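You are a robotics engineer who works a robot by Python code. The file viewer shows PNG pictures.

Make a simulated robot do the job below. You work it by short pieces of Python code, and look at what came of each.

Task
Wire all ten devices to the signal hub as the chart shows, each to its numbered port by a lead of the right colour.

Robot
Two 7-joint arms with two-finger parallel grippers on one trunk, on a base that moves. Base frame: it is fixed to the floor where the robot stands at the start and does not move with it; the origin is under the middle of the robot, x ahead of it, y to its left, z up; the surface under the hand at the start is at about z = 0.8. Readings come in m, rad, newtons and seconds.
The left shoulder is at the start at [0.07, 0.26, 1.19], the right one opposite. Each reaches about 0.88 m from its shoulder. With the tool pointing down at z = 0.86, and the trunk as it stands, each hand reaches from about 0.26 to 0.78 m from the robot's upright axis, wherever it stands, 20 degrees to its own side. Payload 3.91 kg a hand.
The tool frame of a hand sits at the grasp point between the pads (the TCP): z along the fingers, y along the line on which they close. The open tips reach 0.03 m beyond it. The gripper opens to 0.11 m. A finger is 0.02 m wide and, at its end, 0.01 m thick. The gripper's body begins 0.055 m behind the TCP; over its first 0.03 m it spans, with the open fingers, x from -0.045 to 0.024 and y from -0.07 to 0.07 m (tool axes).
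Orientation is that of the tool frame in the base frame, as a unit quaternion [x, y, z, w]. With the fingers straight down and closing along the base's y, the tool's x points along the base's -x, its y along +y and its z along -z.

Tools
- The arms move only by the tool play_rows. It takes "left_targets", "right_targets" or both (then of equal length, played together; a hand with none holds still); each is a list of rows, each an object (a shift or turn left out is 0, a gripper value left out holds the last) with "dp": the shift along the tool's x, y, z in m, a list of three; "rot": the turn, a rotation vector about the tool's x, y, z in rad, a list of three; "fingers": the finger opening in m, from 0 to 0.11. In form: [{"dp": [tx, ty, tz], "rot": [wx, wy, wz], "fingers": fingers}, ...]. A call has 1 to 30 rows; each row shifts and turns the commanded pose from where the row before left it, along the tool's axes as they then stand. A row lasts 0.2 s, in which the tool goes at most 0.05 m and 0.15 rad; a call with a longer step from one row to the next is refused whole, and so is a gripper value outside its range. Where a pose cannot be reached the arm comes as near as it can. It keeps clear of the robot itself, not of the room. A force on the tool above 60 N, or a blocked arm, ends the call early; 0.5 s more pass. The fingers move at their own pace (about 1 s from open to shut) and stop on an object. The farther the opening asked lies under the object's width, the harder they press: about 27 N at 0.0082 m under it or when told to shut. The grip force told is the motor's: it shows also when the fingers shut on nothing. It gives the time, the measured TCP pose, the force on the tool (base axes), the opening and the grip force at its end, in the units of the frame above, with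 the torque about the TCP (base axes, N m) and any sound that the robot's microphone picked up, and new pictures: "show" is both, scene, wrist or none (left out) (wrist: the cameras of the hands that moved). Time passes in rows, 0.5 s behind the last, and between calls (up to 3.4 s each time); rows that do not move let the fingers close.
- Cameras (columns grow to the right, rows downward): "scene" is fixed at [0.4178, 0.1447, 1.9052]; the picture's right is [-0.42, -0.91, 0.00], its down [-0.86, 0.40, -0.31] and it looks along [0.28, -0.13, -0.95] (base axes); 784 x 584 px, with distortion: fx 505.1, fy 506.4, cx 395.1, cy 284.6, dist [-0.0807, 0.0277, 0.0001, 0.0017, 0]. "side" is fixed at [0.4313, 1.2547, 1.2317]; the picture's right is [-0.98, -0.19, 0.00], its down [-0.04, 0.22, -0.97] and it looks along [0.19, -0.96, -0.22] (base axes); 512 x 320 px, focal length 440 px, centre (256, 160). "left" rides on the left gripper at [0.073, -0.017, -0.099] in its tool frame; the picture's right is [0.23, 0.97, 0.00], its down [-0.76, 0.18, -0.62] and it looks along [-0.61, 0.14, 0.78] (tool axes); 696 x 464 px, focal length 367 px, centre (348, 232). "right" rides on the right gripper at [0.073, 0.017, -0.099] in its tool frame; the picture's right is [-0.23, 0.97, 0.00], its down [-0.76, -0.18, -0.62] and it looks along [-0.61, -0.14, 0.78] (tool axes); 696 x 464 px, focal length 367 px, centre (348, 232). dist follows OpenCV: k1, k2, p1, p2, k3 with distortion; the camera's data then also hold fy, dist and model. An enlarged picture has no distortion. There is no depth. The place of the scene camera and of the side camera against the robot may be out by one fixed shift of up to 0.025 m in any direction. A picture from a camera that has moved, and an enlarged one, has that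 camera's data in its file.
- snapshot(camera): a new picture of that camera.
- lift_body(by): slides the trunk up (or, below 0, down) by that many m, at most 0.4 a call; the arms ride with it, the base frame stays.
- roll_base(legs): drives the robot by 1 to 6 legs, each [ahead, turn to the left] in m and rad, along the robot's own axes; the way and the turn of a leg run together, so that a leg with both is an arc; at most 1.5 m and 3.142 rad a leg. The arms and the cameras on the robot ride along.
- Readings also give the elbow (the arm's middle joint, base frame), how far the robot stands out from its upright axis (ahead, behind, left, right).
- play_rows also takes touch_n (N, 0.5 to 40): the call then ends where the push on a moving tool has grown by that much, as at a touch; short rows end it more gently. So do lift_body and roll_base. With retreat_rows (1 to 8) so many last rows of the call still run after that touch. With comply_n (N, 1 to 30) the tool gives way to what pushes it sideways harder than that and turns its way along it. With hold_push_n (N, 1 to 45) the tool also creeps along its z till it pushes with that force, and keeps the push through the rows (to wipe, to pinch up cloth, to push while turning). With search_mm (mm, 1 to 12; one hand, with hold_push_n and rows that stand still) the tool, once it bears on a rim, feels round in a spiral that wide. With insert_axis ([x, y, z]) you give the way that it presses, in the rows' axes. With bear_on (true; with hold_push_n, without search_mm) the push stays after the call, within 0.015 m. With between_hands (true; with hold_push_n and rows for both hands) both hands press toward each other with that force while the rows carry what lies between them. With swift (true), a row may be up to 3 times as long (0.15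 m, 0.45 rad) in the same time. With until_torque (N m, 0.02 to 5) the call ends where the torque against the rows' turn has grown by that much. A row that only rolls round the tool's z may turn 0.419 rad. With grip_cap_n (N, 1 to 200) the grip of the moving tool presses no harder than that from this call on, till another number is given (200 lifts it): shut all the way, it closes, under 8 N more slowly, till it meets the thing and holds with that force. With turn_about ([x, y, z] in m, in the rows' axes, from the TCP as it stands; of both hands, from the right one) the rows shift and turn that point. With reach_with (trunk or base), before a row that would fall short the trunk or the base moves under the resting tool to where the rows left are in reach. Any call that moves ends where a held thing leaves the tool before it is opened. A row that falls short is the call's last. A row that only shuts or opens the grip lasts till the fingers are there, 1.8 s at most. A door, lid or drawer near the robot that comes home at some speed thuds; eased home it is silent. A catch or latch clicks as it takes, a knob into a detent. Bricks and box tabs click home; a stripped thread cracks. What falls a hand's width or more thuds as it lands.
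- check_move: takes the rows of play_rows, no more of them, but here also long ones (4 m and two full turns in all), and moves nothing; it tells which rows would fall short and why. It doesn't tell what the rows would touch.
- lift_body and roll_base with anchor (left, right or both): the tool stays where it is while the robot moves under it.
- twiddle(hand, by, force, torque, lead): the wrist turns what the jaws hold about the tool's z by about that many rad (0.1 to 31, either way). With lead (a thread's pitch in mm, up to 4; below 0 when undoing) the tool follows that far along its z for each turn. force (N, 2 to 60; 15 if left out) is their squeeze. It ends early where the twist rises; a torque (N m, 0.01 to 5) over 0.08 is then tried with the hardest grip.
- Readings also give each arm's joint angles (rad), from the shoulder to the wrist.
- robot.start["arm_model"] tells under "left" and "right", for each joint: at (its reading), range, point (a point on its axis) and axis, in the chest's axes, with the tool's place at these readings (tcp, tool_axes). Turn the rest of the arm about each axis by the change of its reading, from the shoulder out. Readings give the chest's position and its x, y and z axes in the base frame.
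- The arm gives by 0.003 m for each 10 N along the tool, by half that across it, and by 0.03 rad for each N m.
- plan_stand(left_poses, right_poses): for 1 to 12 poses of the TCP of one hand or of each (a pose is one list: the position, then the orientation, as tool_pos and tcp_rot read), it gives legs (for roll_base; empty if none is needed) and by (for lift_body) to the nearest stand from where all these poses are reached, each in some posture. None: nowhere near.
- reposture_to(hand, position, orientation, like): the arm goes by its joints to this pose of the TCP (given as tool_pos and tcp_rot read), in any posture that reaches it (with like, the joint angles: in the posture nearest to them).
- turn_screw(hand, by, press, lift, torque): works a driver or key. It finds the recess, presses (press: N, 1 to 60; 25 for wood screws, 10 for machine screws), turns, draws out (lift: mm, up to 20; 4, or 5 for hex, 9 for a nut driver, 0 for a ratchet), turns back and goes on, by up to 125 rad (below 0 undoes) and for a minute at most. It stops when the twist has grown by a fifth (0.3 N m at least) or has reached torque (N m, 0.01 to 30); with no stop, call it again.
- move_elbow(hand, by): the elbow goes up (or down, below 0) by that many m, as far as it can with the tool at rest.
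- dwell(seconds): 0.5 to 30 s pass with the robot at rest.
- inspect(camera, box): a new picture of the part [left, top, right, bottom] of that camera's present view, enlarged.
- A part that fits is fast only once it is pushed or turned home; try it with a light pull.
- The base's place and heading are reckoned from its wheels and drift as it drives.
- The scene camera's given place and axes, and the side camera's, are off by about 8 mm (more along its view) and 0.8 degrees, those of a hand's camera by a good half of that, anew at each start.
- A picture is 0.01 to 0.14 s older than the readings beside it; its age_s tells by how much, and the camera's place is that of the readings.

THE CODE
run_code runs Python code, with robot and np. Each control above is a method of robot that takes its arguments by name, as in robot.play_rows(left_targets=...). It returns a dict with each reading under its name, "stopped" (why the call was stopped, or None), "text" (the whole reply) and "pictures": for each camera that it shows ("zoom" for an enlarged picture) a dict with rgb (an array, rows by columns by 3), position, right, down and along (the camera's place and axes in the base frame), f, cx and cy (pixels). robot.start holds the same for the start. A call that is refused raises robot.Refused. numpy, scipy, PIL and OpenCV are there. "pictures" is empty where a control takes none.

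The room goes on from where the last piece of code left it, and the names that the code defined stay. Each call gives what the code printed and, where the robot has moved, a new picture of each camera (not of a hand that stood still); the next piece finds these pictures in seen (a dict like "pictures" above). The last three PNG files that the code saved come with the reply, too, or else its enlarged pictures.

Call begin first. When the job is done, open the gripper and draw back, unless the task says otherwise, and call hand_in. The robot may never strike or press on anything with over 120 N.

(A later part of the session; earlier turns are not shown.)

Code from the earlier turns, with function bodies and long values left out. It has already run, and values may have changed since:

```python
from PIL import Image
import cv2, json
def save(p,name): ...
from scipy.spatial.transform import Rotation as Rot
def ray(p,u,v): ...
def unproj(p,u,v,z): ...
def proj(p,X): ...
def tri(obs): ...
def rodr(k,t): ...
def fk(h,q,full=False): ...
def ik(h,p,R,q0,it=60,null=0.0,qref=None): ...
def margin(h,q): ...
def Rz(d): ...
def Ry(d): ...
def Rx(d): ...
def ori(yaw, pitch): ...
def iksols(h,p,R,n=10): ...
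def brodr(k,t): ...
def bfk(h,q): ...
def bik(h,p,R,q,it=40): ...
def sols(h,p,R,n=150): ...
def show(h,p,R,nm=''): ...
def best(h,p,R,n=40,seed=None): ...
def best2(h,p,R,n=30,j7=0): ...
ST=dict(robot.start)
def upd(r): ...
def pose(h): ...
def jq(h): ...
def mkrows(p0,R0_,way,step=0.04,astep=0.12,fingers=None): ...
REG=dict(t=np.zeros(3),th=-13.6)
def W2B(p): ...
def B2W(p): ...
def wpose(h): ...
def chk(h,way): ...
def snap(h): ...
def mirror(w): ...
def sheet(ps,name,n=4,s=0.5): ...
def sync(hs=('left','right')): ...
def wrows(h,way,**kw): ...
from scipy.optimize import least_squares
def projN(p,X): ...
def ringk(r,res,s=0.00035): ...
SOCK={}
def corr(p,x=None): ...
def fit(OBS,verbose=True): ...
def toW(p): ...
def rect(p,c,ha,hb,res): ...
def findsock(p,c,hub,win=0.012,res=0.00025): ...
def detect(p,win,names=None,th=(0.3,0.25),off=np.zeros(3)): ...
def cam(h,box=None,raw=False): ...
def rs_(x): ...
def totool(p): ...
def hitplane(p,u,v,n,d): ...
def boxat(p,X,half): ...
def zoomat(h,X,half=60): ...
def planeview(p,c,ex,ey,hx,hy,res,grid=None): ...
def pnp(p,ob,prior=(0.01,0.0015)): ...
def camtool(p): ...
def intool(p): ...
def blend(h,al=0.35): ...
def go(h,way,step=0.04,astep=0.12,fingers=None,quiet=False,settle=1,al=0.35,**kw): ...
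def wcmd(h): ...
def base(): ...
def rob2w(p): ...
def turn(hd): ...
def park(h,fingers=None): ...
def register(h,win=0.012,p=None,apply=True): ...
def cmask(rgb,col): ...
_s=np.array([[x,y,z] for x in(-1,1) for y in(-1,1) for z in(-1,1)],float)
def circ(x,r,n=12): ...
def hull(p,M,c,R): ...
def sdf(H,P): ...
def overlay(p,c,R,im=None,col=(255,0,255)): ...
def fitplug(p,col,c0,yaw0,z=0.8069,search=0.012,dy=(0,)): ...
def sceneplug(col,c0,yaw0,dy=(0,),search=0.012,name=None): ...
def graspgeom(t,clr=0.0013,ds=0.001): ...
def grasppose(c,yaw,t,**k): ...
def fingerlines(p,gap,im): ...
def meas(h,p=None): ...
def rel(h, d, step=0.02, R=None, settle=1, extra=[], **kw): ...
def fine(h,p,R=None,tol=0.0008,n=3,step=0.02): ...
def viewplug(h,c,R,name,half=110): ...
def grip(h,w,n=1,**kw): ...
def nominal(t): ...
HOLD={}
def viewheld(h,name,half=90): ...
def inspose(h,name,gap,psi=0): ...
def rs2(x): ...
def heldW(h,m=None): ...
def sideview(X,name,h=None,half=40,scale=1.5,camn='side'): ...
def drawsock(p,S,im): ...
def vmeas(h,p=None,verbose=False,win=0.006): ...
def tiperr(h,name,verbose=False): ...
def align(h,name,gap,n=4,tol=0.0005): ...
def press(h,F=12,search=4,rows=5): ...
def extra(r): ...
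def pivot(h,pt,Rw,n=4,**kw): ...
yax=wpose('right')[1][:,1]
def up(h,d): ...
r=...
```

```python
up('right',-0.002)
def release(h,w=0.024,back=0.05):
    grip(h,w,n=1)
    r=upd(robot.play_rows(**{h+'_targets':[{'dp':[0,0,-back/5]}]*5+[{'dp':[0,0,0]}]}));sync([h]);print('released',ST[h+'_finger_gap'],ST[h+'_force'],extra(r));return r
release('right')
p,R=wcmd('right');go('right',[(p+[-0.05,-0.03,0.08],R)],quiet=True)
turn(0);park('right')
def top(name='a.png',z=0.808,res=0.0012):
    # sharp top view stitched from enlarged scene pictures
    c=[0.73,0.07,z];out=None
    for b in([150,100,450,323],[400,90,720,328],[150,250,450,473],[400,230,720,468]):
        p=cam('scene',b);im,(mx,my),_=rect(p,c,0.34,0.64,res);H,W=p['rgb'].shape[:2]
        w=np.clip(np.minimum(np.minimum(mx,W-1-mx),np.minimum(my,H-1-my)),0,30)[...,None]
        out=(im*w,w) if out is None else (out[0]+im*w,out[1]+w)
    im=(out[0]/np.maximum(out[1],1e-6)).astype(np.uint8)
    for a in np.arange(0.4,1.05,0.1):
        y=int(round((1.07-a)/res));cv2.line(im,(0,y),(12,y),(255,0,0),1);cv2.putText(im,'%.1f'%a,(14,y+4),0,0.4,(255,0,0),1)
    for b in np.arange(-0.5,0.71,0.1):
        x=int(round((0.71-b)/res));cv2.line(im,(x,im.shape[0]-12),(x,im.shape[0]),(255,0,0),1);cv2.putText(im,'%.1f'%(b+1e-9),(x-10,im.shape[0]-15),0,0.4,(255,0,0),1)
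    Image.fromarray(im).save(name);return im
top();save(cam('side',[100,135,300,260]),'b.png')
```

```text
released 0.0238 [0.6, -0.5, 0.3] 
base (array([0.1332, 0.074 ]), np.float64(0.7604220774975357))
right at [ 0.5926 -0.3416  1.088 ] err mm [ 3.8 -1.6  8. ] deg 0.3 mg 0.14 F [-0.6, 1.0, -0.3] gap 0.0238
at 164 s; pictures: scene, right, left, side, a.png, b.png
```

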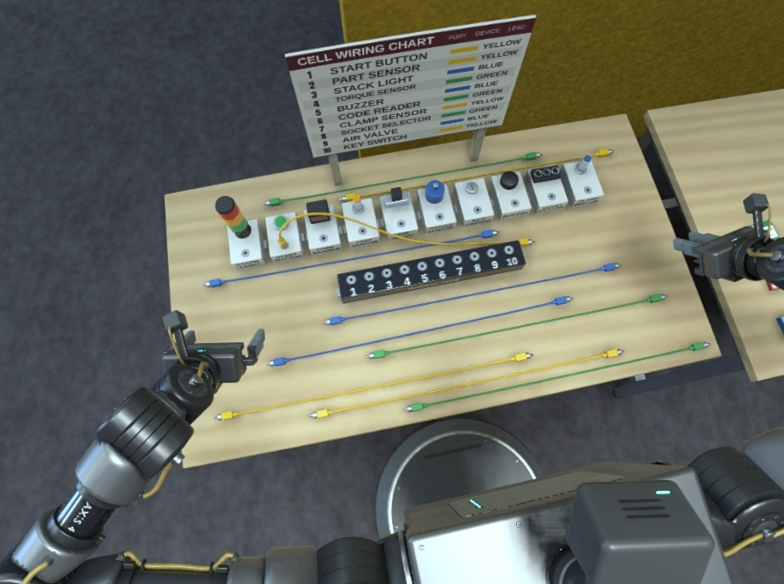

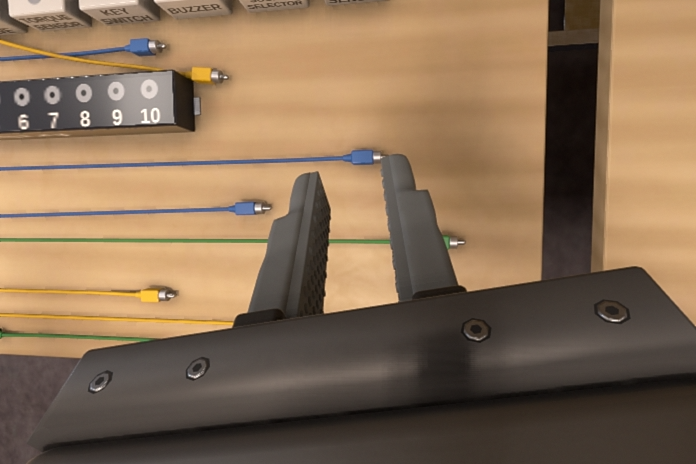

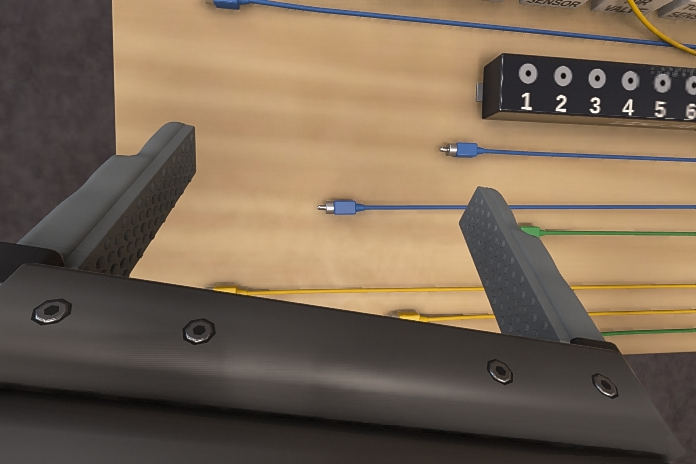

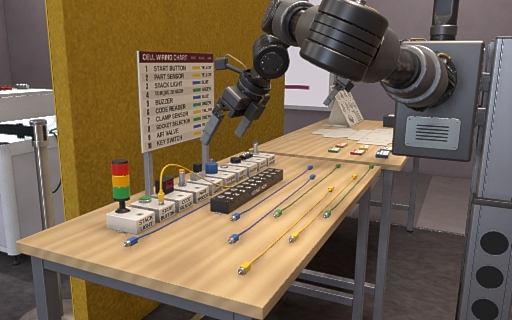

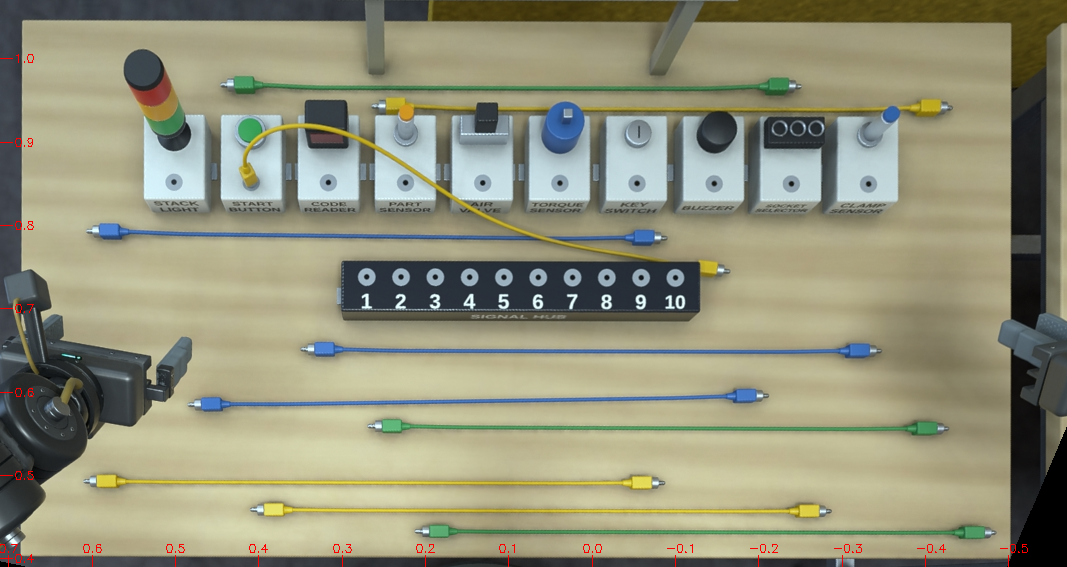

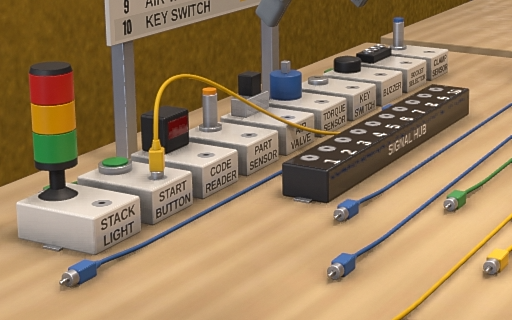

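```python
class Abort(Exception):pass
def sgo(h,way,force=False,**kw):
    t=chk(h,way)
    if 'every row is in reach' not in t:
        print('CHECK',t[:330])
        if not force: raise Abort('reach')
    kw.setdefault('quiet',True);r=go(h,way,**kw)
    if r['stopped'] or (r['bad'] and not force): raise Abort('move '+str(r['stopped']))
    return r
def getangles(h):
    R=wcmd(h)[1];y=R[:,1];yaw=np.degrees(np.arctan2(-y[0],y[1]));M=Rz(-yaw)@R;return yaw,np.degrees(np.arctan2(M[0,2],-M[2,2]))
def unwrap(h,yaw):
    # yaw range the wrist can pass through, about the robot's heading
    return (yaw-base()[1])%360+base()[1]
def travel(h,p,yaw,pitch,n=None):
    p0=wcmd(h)[0];y0,t0=getangles(h);y0=unwrap(h,y0);y1=unwrap(h,yaw);p=np.array(p,float)
    n=n or max(1,int(np.ceil(max(abs(y1-y0),abs(pitch-t0))/35)))
    return [(p0+(p-p0)*i/n,ori(y0+(y1-y0)*i/n,t0+(pitch-t0)*i/n)) for i in range(1,n+1)]
def descend(h,gp,gR,z0=0.02):
    m,Rm=fine(h,gp+[0,0,z0],gR)
    r=rel(h,gp+[0,0,0.004]-m,step=0.005,touch_n=6)
    if r['stopped']: print(ST[h+'_force'],wpose(h)[0]-gp);raise Abort('touch on descent')
    m,Rm=fine(h,gp,gR,step=0.003);print('at grasp, err mm',((m-gp)*1000).round(1),'F',ST[h+'_force']);return m,Rm
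c,y,q=sceneplug('Y',(0.748,-0.14),-95,name='a.png');print(c,y,q)
turn(-30)
gp,gR=grasppose(c,y,0,ds=0.0065)
sgo('left',travel('left',[0.72,-0.02,1.0],200,-30),fingers=0.032,step=0.05,astep=0.15);register('left')
sgo('left',travel('left',gp+[0,0,0.08],y,0)+[(gp+[0,0,0.025],gR)])
descend('left',gp,gR);viewplug('left',c,Rz(y),'b.png')
```

```text
[ 0.7485 -0.1381  0.8069] -99.00262368685365 0.6429512774393277
base (array([0.1374, 0.0714]), np.float64(-28.74690437173986))
register 10 shift mm [-2.7 -8.9  0.4] deg [-0.01 -0.   -0.92] px 0.11
at grasp, err mm [0.2 0.7 1.2] F [0.4, 2.6, 12.2]
at 175 s; pictures: scene, right, left, side, a.png, b.png
```

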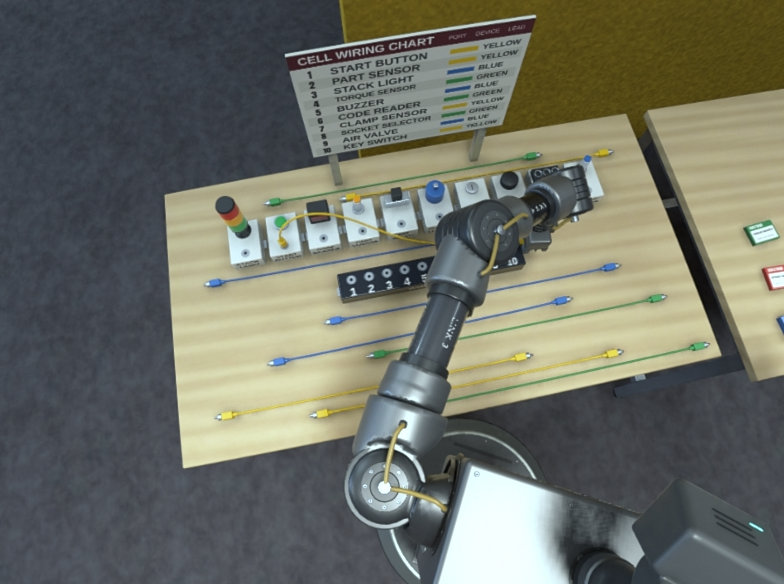

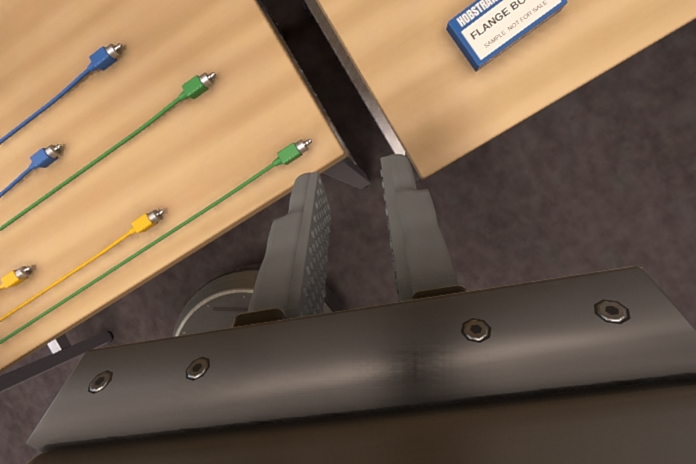

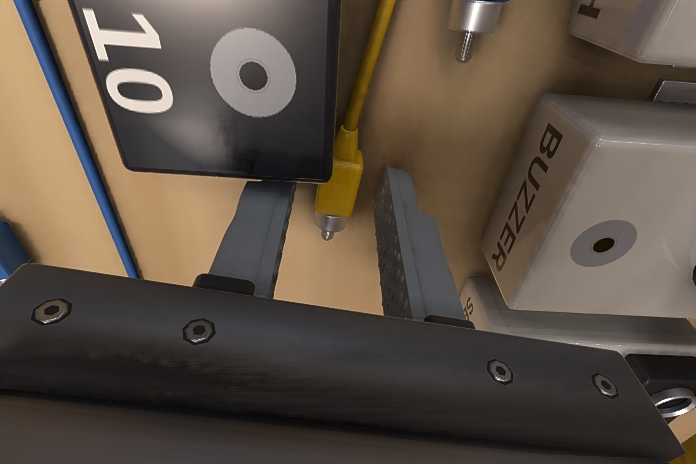

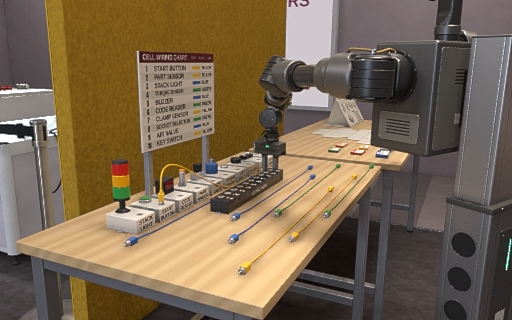

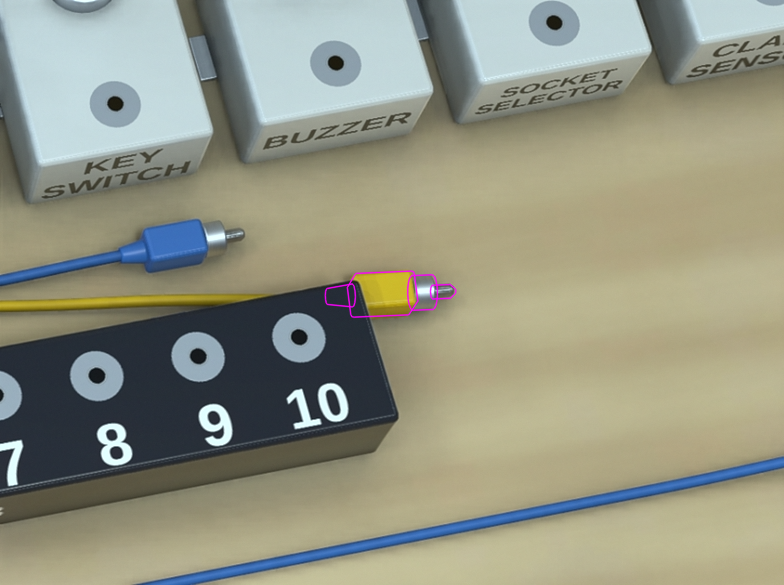

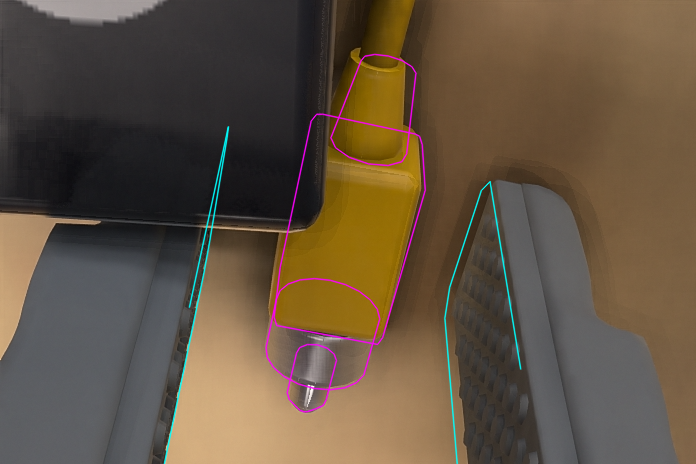

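```python
for i in range(5):
    up('left',0.0015);print(ST['left_mean force'],((meas('left')[0]-gp)*1000).round(1))
    if ST['left_mean force'][2]<1:break
grip('left',0.0);print(ST['left_finger_gap'],ST['left_finger_force'],ST['left_force'])
m,Rm=meas('left');zg=m[2]
sgo('left',[(m+[0.002,-0.004,0.006],Rm),(np.r_[0.772,-0.175,zg+0.006],ori(-97,0))],step=0.01)
print(ST['left_force'])
m,Rm=fine('left',np.r_[0.772,-0.175,zg],step=0.003);print(m,ST['left_force'])
grip('left',0.032);sgo('left',[(m+[0,0,0.07],Rm)],step=0.02)
```

```text
[0.73, 4.69, 8.14] [1.1 0.4 1.3]
[1.28, 2.87, 6.62] [0.7 0.4 1.2]
[0.01, 1.33, 2.09] [-0.3 -0.8  1.1]
[-0.05, -0.29, 0.12] [ 1.6 -2.1  2.2]
0.014 27.0 [0.5, -0.1, 0.9]
[0.4, 0.2, 0.1]
[ 0.7729 -0.1754  0.8336] [-0.4, 0.9, 0.0]
at 185 s; pictures: scene, left, side
```

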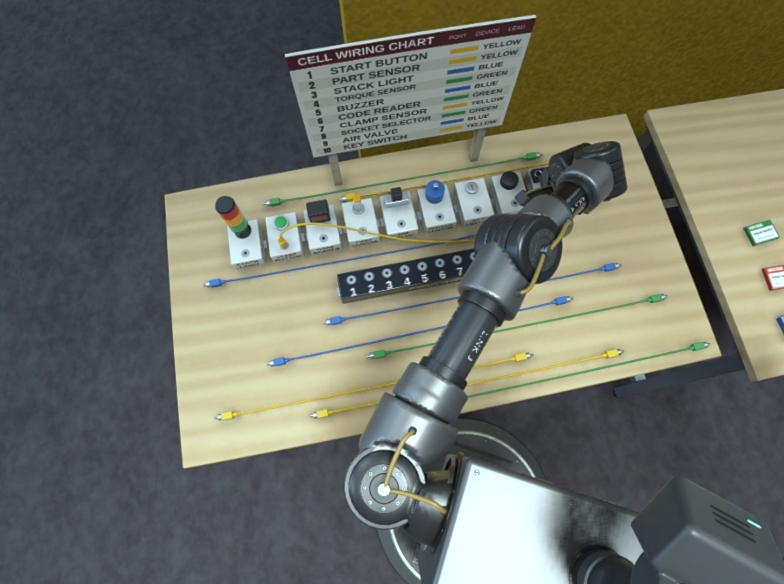

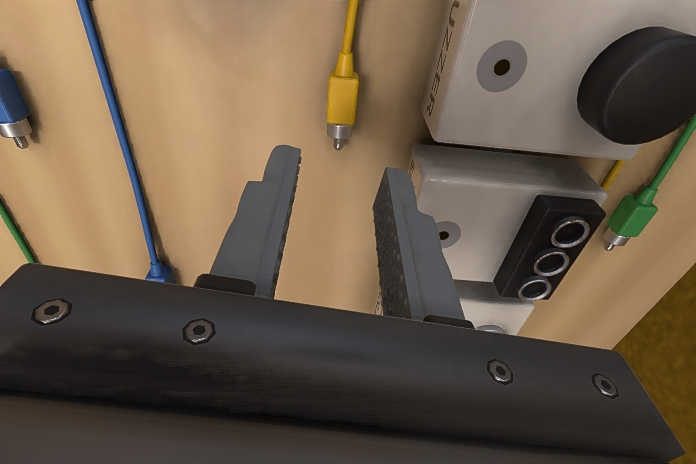

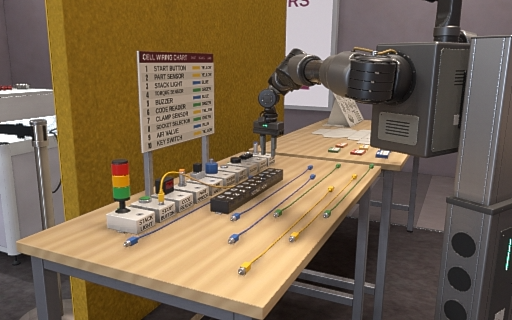

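```python
def fine(h,p,R=None,tol=0.0008,n=3,step=0.02):
    for i in range(n):
        m,Rm=meas(h);e=p-m;ea=0 if R is None else np.degrees(np.linalg.norm(Rot.from_matrix(Rm.T@R).as_rotvec()))
        if np.linalg.norm(e)<tol*1.4 and ea<0.8:break
        if i>0 and np.linalg.norm(ST[h+'_force'])>3.5: print('fine: contact',ST[h+'_force']);break
        r=rel(h,e,step=step,R=R if ea>0.5 else None)
        if r['stopped']:break
    return meas(h)
def wristplug(h,col,c0,yaw0,name=None,half=80,**k):
    c0=np.r_[c0[:2],0.8069];p=zoomat(h,c0,half);c,y,q=fitplug(p,col,c0,yaw0,**k)
    if name: Image.fromarray(overlay(p,c,Rz(y))).save(name)
    return c,y,q
register('left',win=0.006)
c,y,q=wristplug('left','Y',[0.772,-0.175],-97,'a.png');print(c,y,q)
T_=44;gp,gR=grasppose(c,y-1,T_,clr=0.0018)
sgo('left',travel('left',gp+[0,0,0.07],y-1,T_)+[(gp+[0,0,0.025],gR)],step=0.03,astep=0.1)
m,Rm=descend('left',gp,gR);viewplug('left',c,Rz(y),'b.png')
```

```text
register 2 shift mm [-1.2  0.   0.1] deg [-0.   -0.    0.14] px 0.00
[ 0.7725 -0.1662  0.8069] -89.26518361473623 0.9807976793039702
at grasp, err mm [-0.1 -0.1  0.3] F [0.3, 0.0, -0.3]
at 190 s; pictures: scene, left, side, a.png, b.png
```

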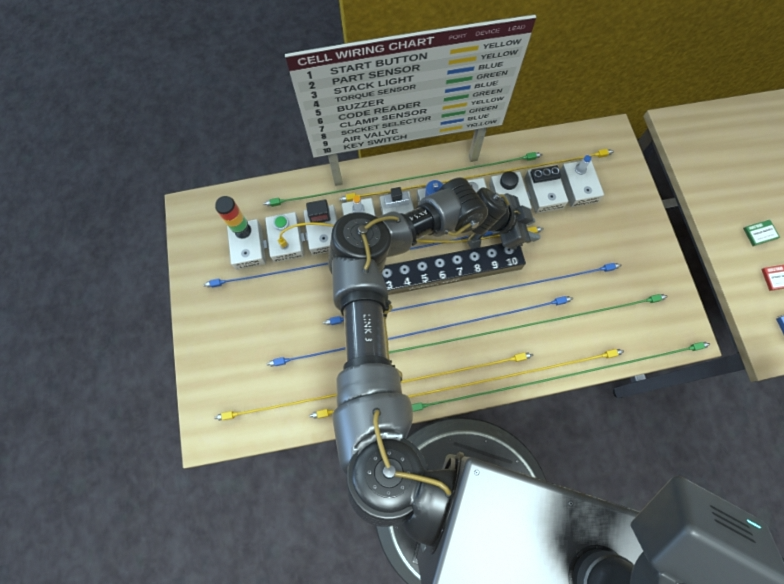

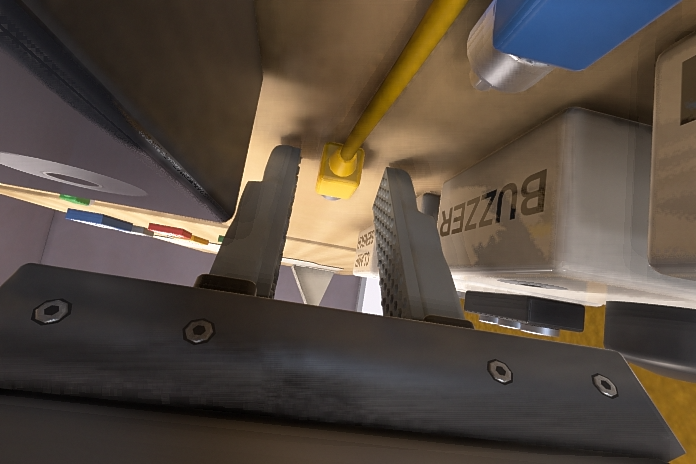

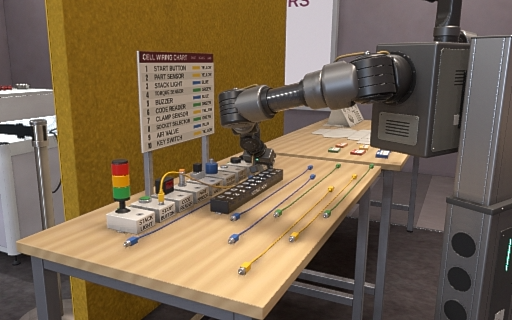

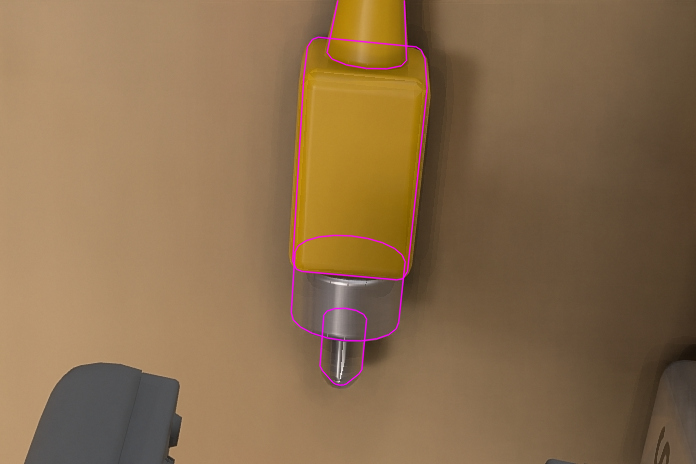

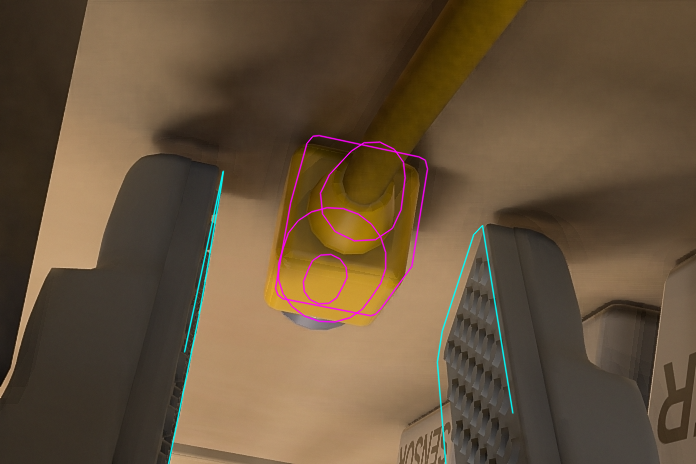

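```python
BOX=np.vstack([_s*(np.array([.012,.0075,.0075])-0.0012*(1-np.eye(3)[k])) for k in range(3)]+[_s*(np.array([.012,.0075,.0075])-0.0005)])
def take(h,t,gp,dz=0.0008):
    m,Rm=meas(h);grip(h,0.0);print('grip',ST[h+'_finger_gap'],ST[h+'_finger_force'],ST[h+'_force'])
    if not 0.0125<ST[h+'_finger_gap']<0.0155: raise Abort('grip width')
    c_,R_=nominal(t);HOLD[h]=(c_+R_[:,2]*dz,R_)
    r=rel(h,np.array([0,0,0.06]),step=0.015);print('lifted',ST[h+'_finger_gap'],ST[h+'_force'])
take('left',44,gp)
viewheld('left','a.png',70)
sgo('left',[([0.74,-0.08,0.95],ori(-90,35))]+[([0.70,-0.03,0.97],ori(-120,5)),([0.66,0.02,0.97],ori(-150,-25)),([0.64,0.05,0.97],ori(-190,-46))],step=0.03,astep=0.1)
print(ST['left_force']);turn(0);print(wpose('left')[0],ST['left_force'])
viewheld('left','b.png',70);save(cam('side',[100,100,340,250]),'c.png')
```

```text
grip 0.0141 26.5 [-1.3, 1.0, -0.4]
lifted 0.014 [0.6, -0.5, 0.6]
CHECK left hand would fall short: row 7 (row 7: joint 3, 4 at its end (1 is at the shoulder); short by 0.005 m and 0.07 rad; the last pose is in reach with the trunk moved by 0.05 m; with reach_with the robot looks for a place from which the rows are in reach)
Traceback (most recent call last):
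  File "code34", line 9, in <module>
    sgo('left',[([0.74,-0.08,0.95],ori(-90,35))]+[([0.70,-0.03,0.97],ori(-120,5)),([0.66,0.02,0.97],ori(-150,-25)),([0.64,0.05,0.97],ori(-190,-46))],step=0.03,astep=0.1)
    ~~~^^^^^^^^^^^^^^^^^^^^^^^^^^^^^^^^^^^^^^^^^^^^^^^^^^^^^^^^^^^^^^^^^^^^^^^^^^^^^^^^^^^^^^^^^^^^^^^^^^^^^^^^^^^^^^^^^^^^^^^^^^^^^^^^^^^^^^^^^^^^^^^^^^^^^^^^^^^^^^^^^^
  File "code31", line 6, in sgo
    if not force: raise Abort('reach')
                  ^^^^^^^^^^^^^^^^^^^^
Abort: reach
at 192 s; pictures: scene, left, side, a.png
```

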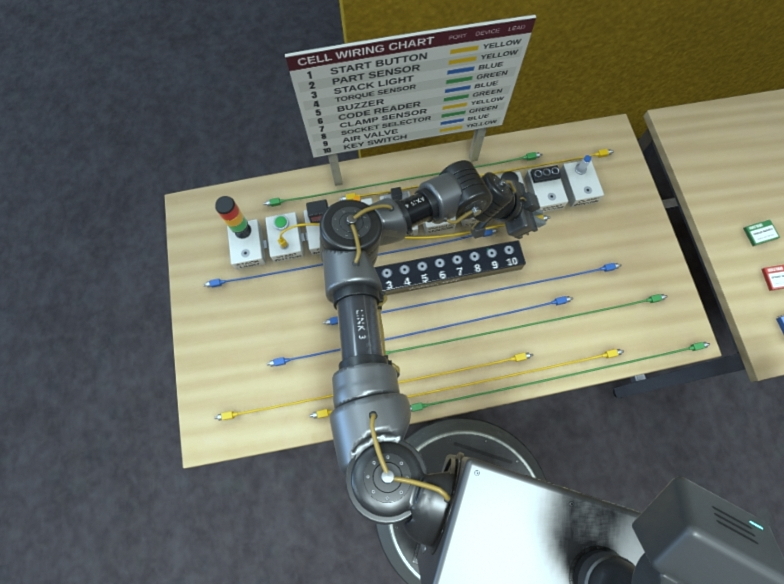

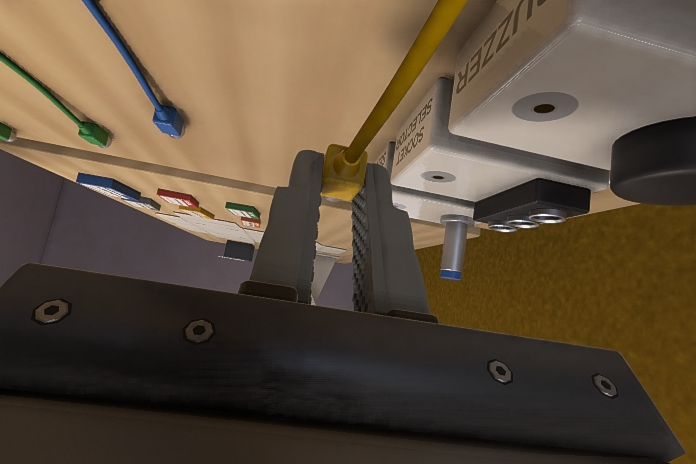

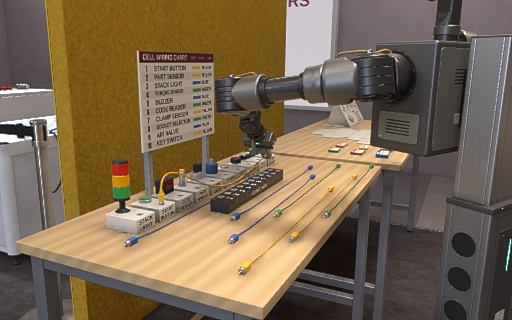

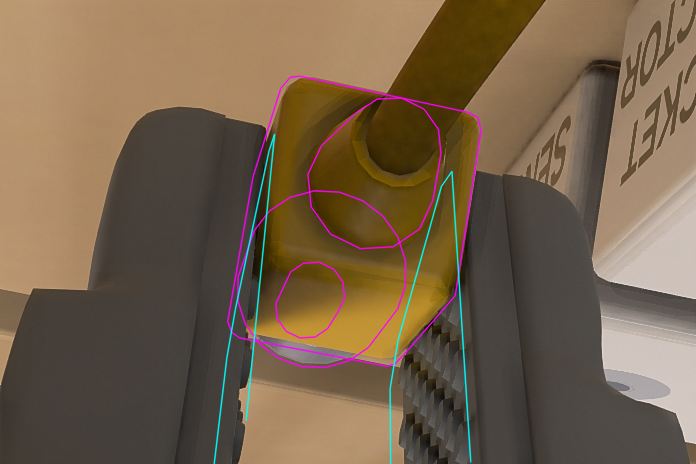

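```python
sgo('left',[([0.75,-0.09,0.95],ori(-90,35)),([0.73,-0.06,0.97],ori(-120,5)),([0.72,-0.04,0.97],ori(-160,-25)),([0.72,-0.04,0.97],ori(-205,-46))],step=0.03,astep=0.1)
print(ST['left_force']);turn(0);print(wpose('left')[0],getangles('left'),ST['left_force'])
viewheld('left','b.png',70);save(cam('side',[100,100,340,250]),'c.png')
```

```text
[-1.0, 0.0, 0.1]
base (array([0.1331, 0.071 ]), np.float64(-0.5879215413916992))
[0.6999 0.2565 0.9672] (np.float64(-176.3832320230703), np.float64(-46.241110608945746)) [0.1, 0.5, 0.5]
at 202 s; pictures: scene, right, left, side, b.png, c.png
```

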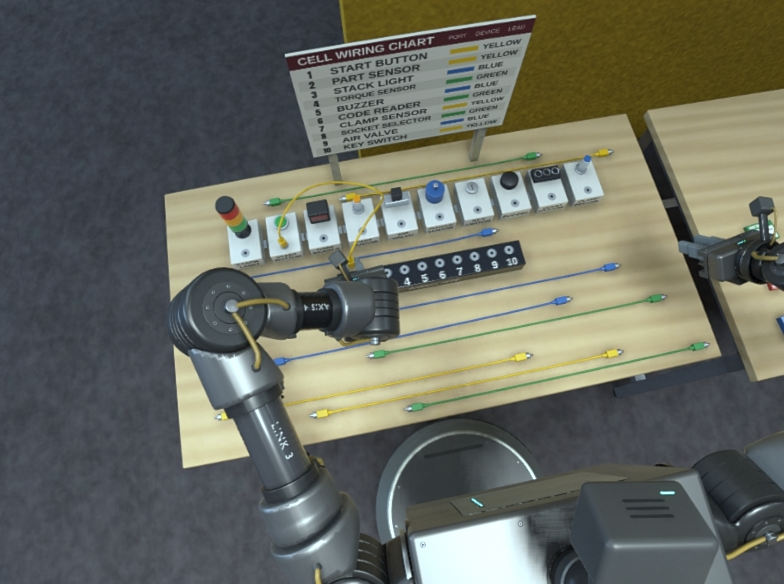

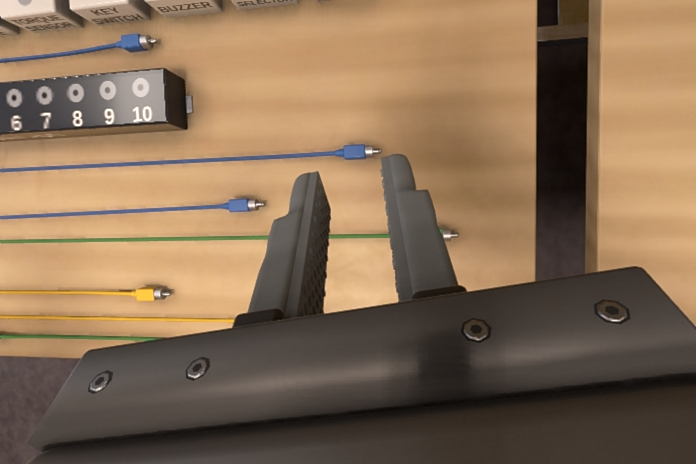

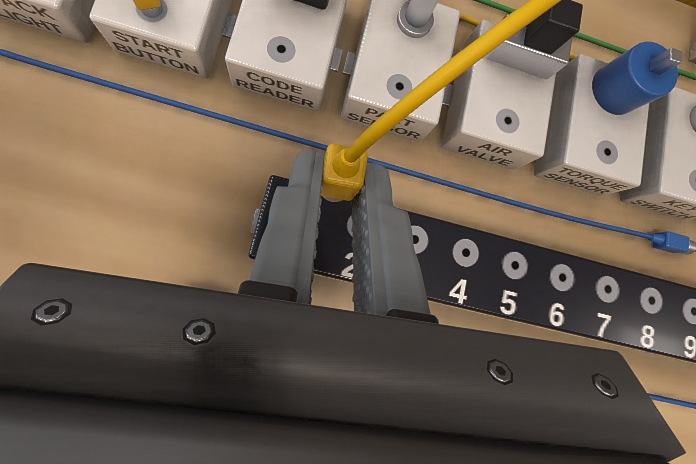

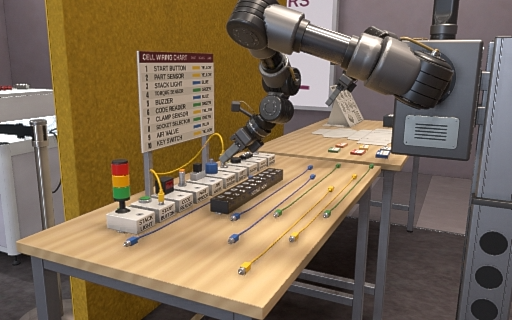

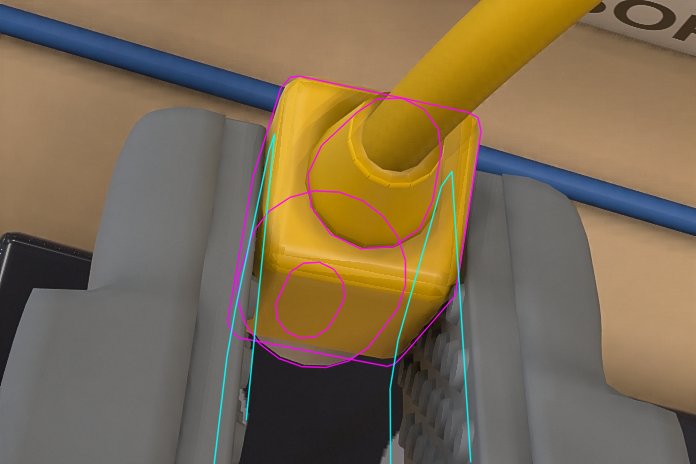

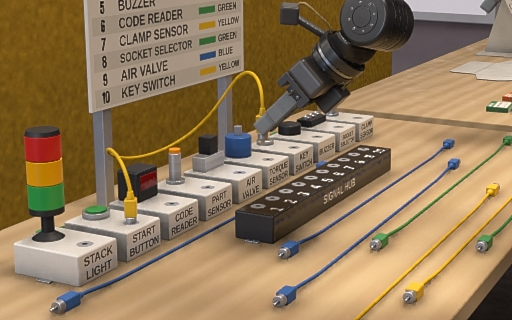

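```python
def hover(h,name,psi=0,gap=0.03,**k):
    ip,iR=inspose(h,name,gap,psi);p0=wcmd(h)[0];z=max(p0[2],ip[2]+0.02)
    phi=np.degrees(np.arctan2(-HOLD[h][1][0,0],HOLD[h][1][2,0]))
    sgo(h,travel(h,np.r_[ip[:2],z],180+psi,-phi)+[(ip,iR)],step=0.03,astep=0.1,**k);return ip,iR
def insert(h,name,psi=0,F=15,view=True):
    ip,iR=inspose(h,name,0.012,psi);fine(h,ip,iR,n=2,step=0.008)
    align(h,name,0.005)
    r=press(h,F=7,search=0,rows=7);e,ax=tiperr(h,name);print('pre-push',(e*1000).round(1),ax.round(3),ST[h+'_force'],extra(r));snapd='snap' in r['text']
    if e[2]>-0.003 and not snapd: raise Abort('not in the hole')
    if not snapd:
        r=press(h,F=F,search=0,rows=8);e,ax=tiperr(h,name);print('push',(e*1000).round(1),ax.round(3),ST[h+'_force'],extra(r));snapd='snap' in r['text']
    return snapd,e
def tug(h,name):
    Fz=ST[h+'_force'][2];up(h,max(0.001,Fz/1800*0.8))
    for i in range(8):
        Fz=ST[h+'_mean force'][2]
        if Fz<-2:break
        r=up(h,float(np.clip((Fz+3)/2200,0.0008,0.003)))
    e,ax=tiperr(h,name);F=ST[h+'_mean force'];print('tug',F,'tip',(e*1000).round(1),extra(r))
    if F[2]>-1.5 or e[2]>-0.0065: raise Abort('tug failed')
    up(h,-0.0015)
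register('left');hover('left','P1',0,0.025);register('left',win=0.006)
ok,e=insert('left','P1')
sideview(SOCK['P1']+[0,0,0.02],'a.png','left',half=30)
```

```text
register 10 shift mm [1.1 3.5 0.9] deg [0.01 0.04 0.24] px 0.07
register 6 shift mm [-0.9 -0.2  0.7] deg [-0.02 -0.01 -0.02] px 0.03
vmeas ['P2', 'P3', 'P4', 'P5', 'P6', 'PART', 'AIR'] [1.5 0.  0.9] [ 0.   -0.01  0.02]
tip-sock mm [0.01 0.22 4.89] axis [ 0.001  0.    -1.   ]
pre-push [-0.1  0.1 -3.7] [ 0.007 -0.001 -1.   ] [-0.4, -0.1, 4.9] 
push [-0.1  0.1 -9.4] [ 0.013  0.001 -1.   ] [-1.2, 1.3, 12.8] heard: snap
at 211 s; pictures: scene, left, side, a.png
```

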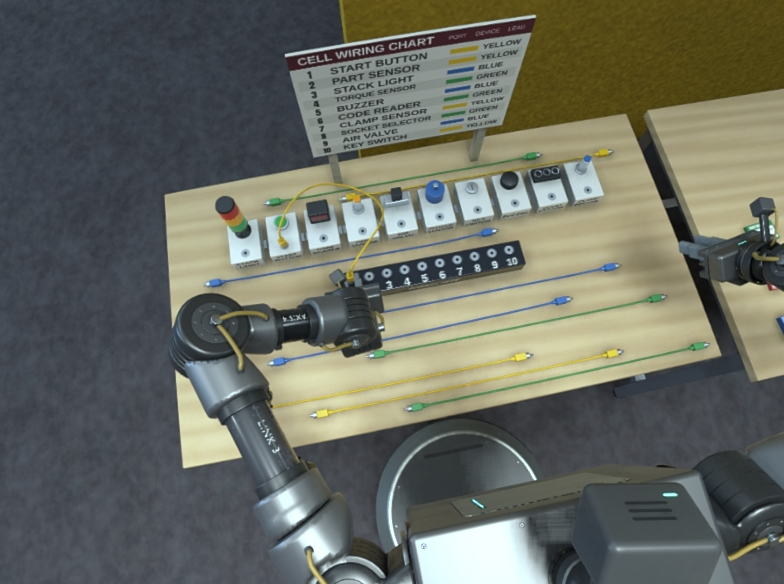

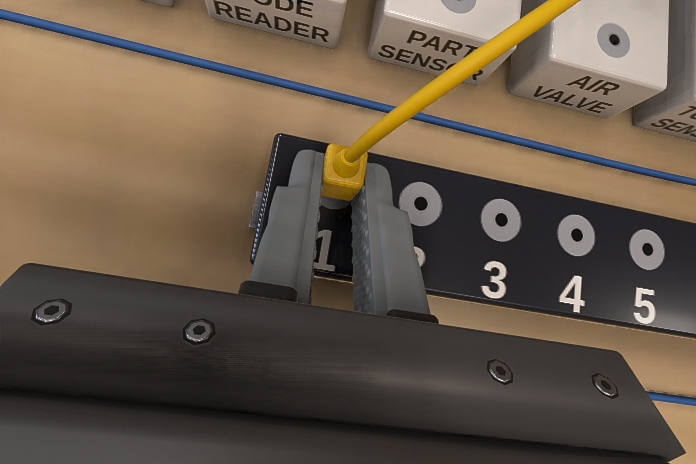

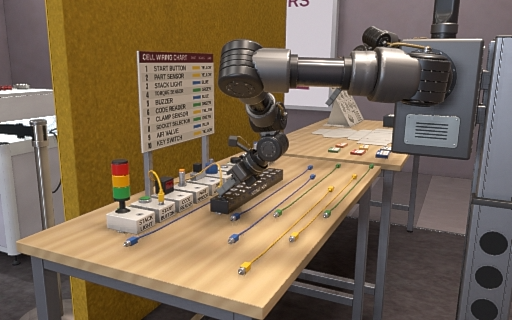

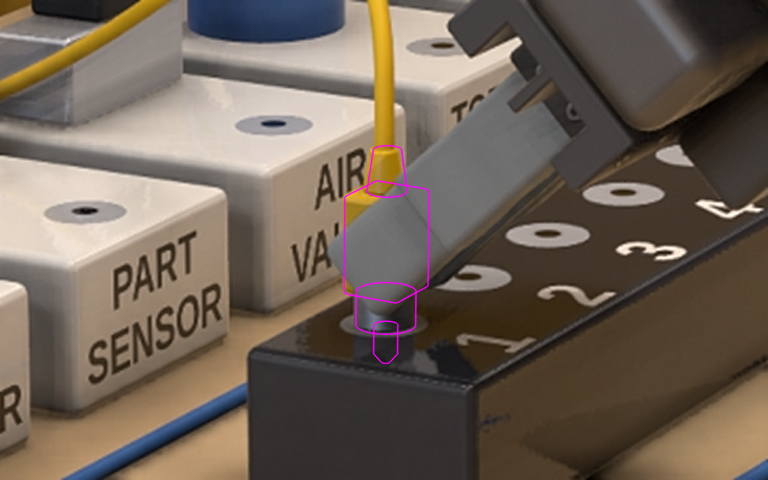

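```python
tug('left','P1');release('left')
p,R=wcmd('left');go('left',[(p+[-0.05,0.03,0.08],R)],quiet=True);park('left')
top();save(cam('side',[100,135,300,260]),'b.png')
```

```text
tug [-1.44, -2.19, -3.64] tip [-0.2  0.2 -9.3] 
released 0.0237 [0.2, 0.1, -0.5] 
left at [0.6203 0.2968 1.0081] err mm [  33.5 -192.4  -71.9] deg 15.1 mg 0.00 F [0.6, 0.0, -0.2] gap 0.0237
at 219 s; pictures: scene, left, side, a.png, b.png
```

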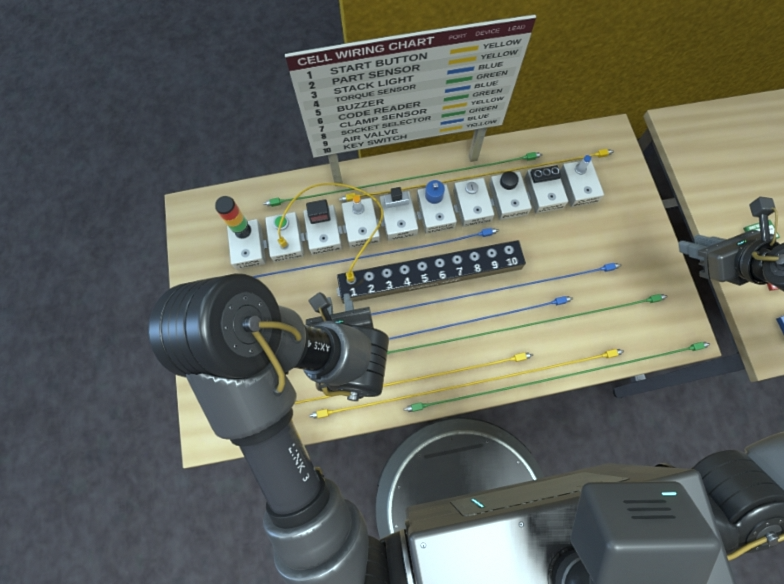

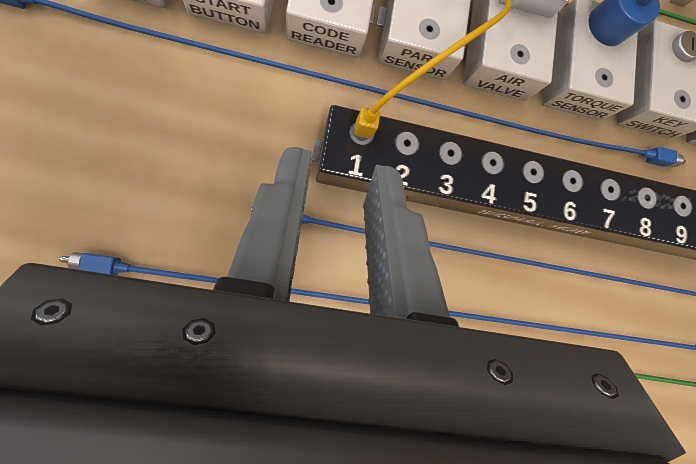

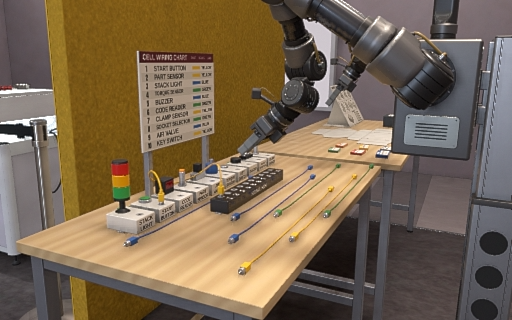

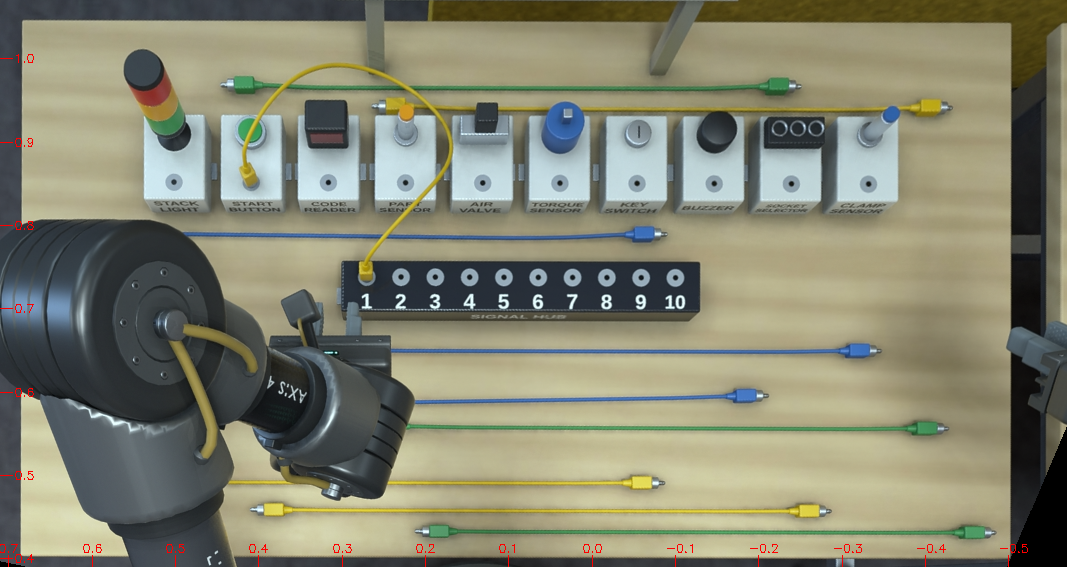

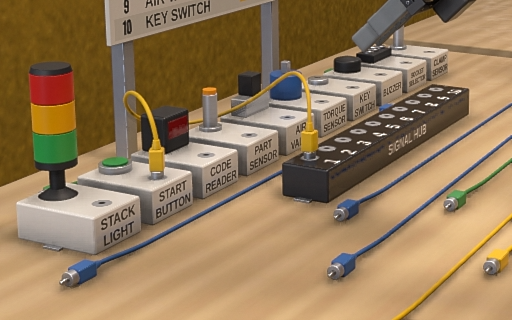

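```python
def park(h,fingers=None,P=(0.42,0.47,1.10)):
    sg=1 if h=='left' else -1;hd=base()[1];tgt=rob2w([P[0],P[1]*sg,P[2]]);p,R=wcmd(h);y0,t0=getangles(h)
    pr=Rz(-hd)@(p-np.r_[base()[0],0]);mid=rob2w([max(pr[0],0.56),(pr[1]+P[1]*sg)/2,max(p[2],1.06)])
    for pit in(-20,-5,-35):
        y1=180+hd-15*sg;way=[]
        if p[2]<1.0: way.append((np.r_[p[:2],1.02],R))
        ym=(unwrap(h,y0)+unwrap(h,y1))/2
        way+=[(mid,ori(ym,(t0+pit)/2)),(tgt,ori(y1,pit))]
        if 'every row' in chk(h,way):break
    r=go(h,way,step=0.05,astep=0.15,fingers=fingers,quiet=True)
    if r['bad']:
        r=upd(robot.reposture_to(hand=h,position=[float(v) for v in W2B(tgt)],orientation=[float(v) for v in Rot.from_matrix(Rz(REG['th'])@ori(y1,-20)).as_quat()],like=[2.2,1.3,-2.0,2.2,-1.1,0,-0.8]));sync([h]);print('repostured',wpose(h)[0],jq(h))
    return r
park('left');park('right');print(jq('left'),jq('right'))
def drive(d,hd=None):
    legs=[[float(d),0]]
    if hd is not None: legs=[[0,float(np.radians(hd-base()[1]))]]+legs
    r=upd(robot.roll_base(legs=legs));sync();print('base',base(),extra(r));return r
drive(0.19)
c,y,q=sceneplug('Y',(0.941,-0.404),-90);print(c,y,q)
gp,gR=grasppose(c,y+180,15,ds=0.0);print(gp)
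print(chk('right',travel('right',gp+[0,0,0.15],90,15)+[(gp,gR)]))
```

```text
left at [0.562  0.5447 1.101 ] err mm [4.1 6.1 1. ] deg 0.2 mg -0.01 F [0.4, 0.0, 0.3] gap 0.0237
[ 2.649  1.323 -2.239  2.122 -1.468  0.236 -1.061] [ 2.646  1.323 -2.227  2.15  -1.464  0.234 -1.028]
base (array([0.3224, 0.0707]), np.float64(-0.48054837501427095)) 
[ 0.9413 -0.4038  0.8069] -89.93996291089857 0.9476299085117528
[ 0.9413 -0.4036  0.8328]
every row is in reach
at 225 s; pictures: scene, right, left, side, 380_zoom.png
```

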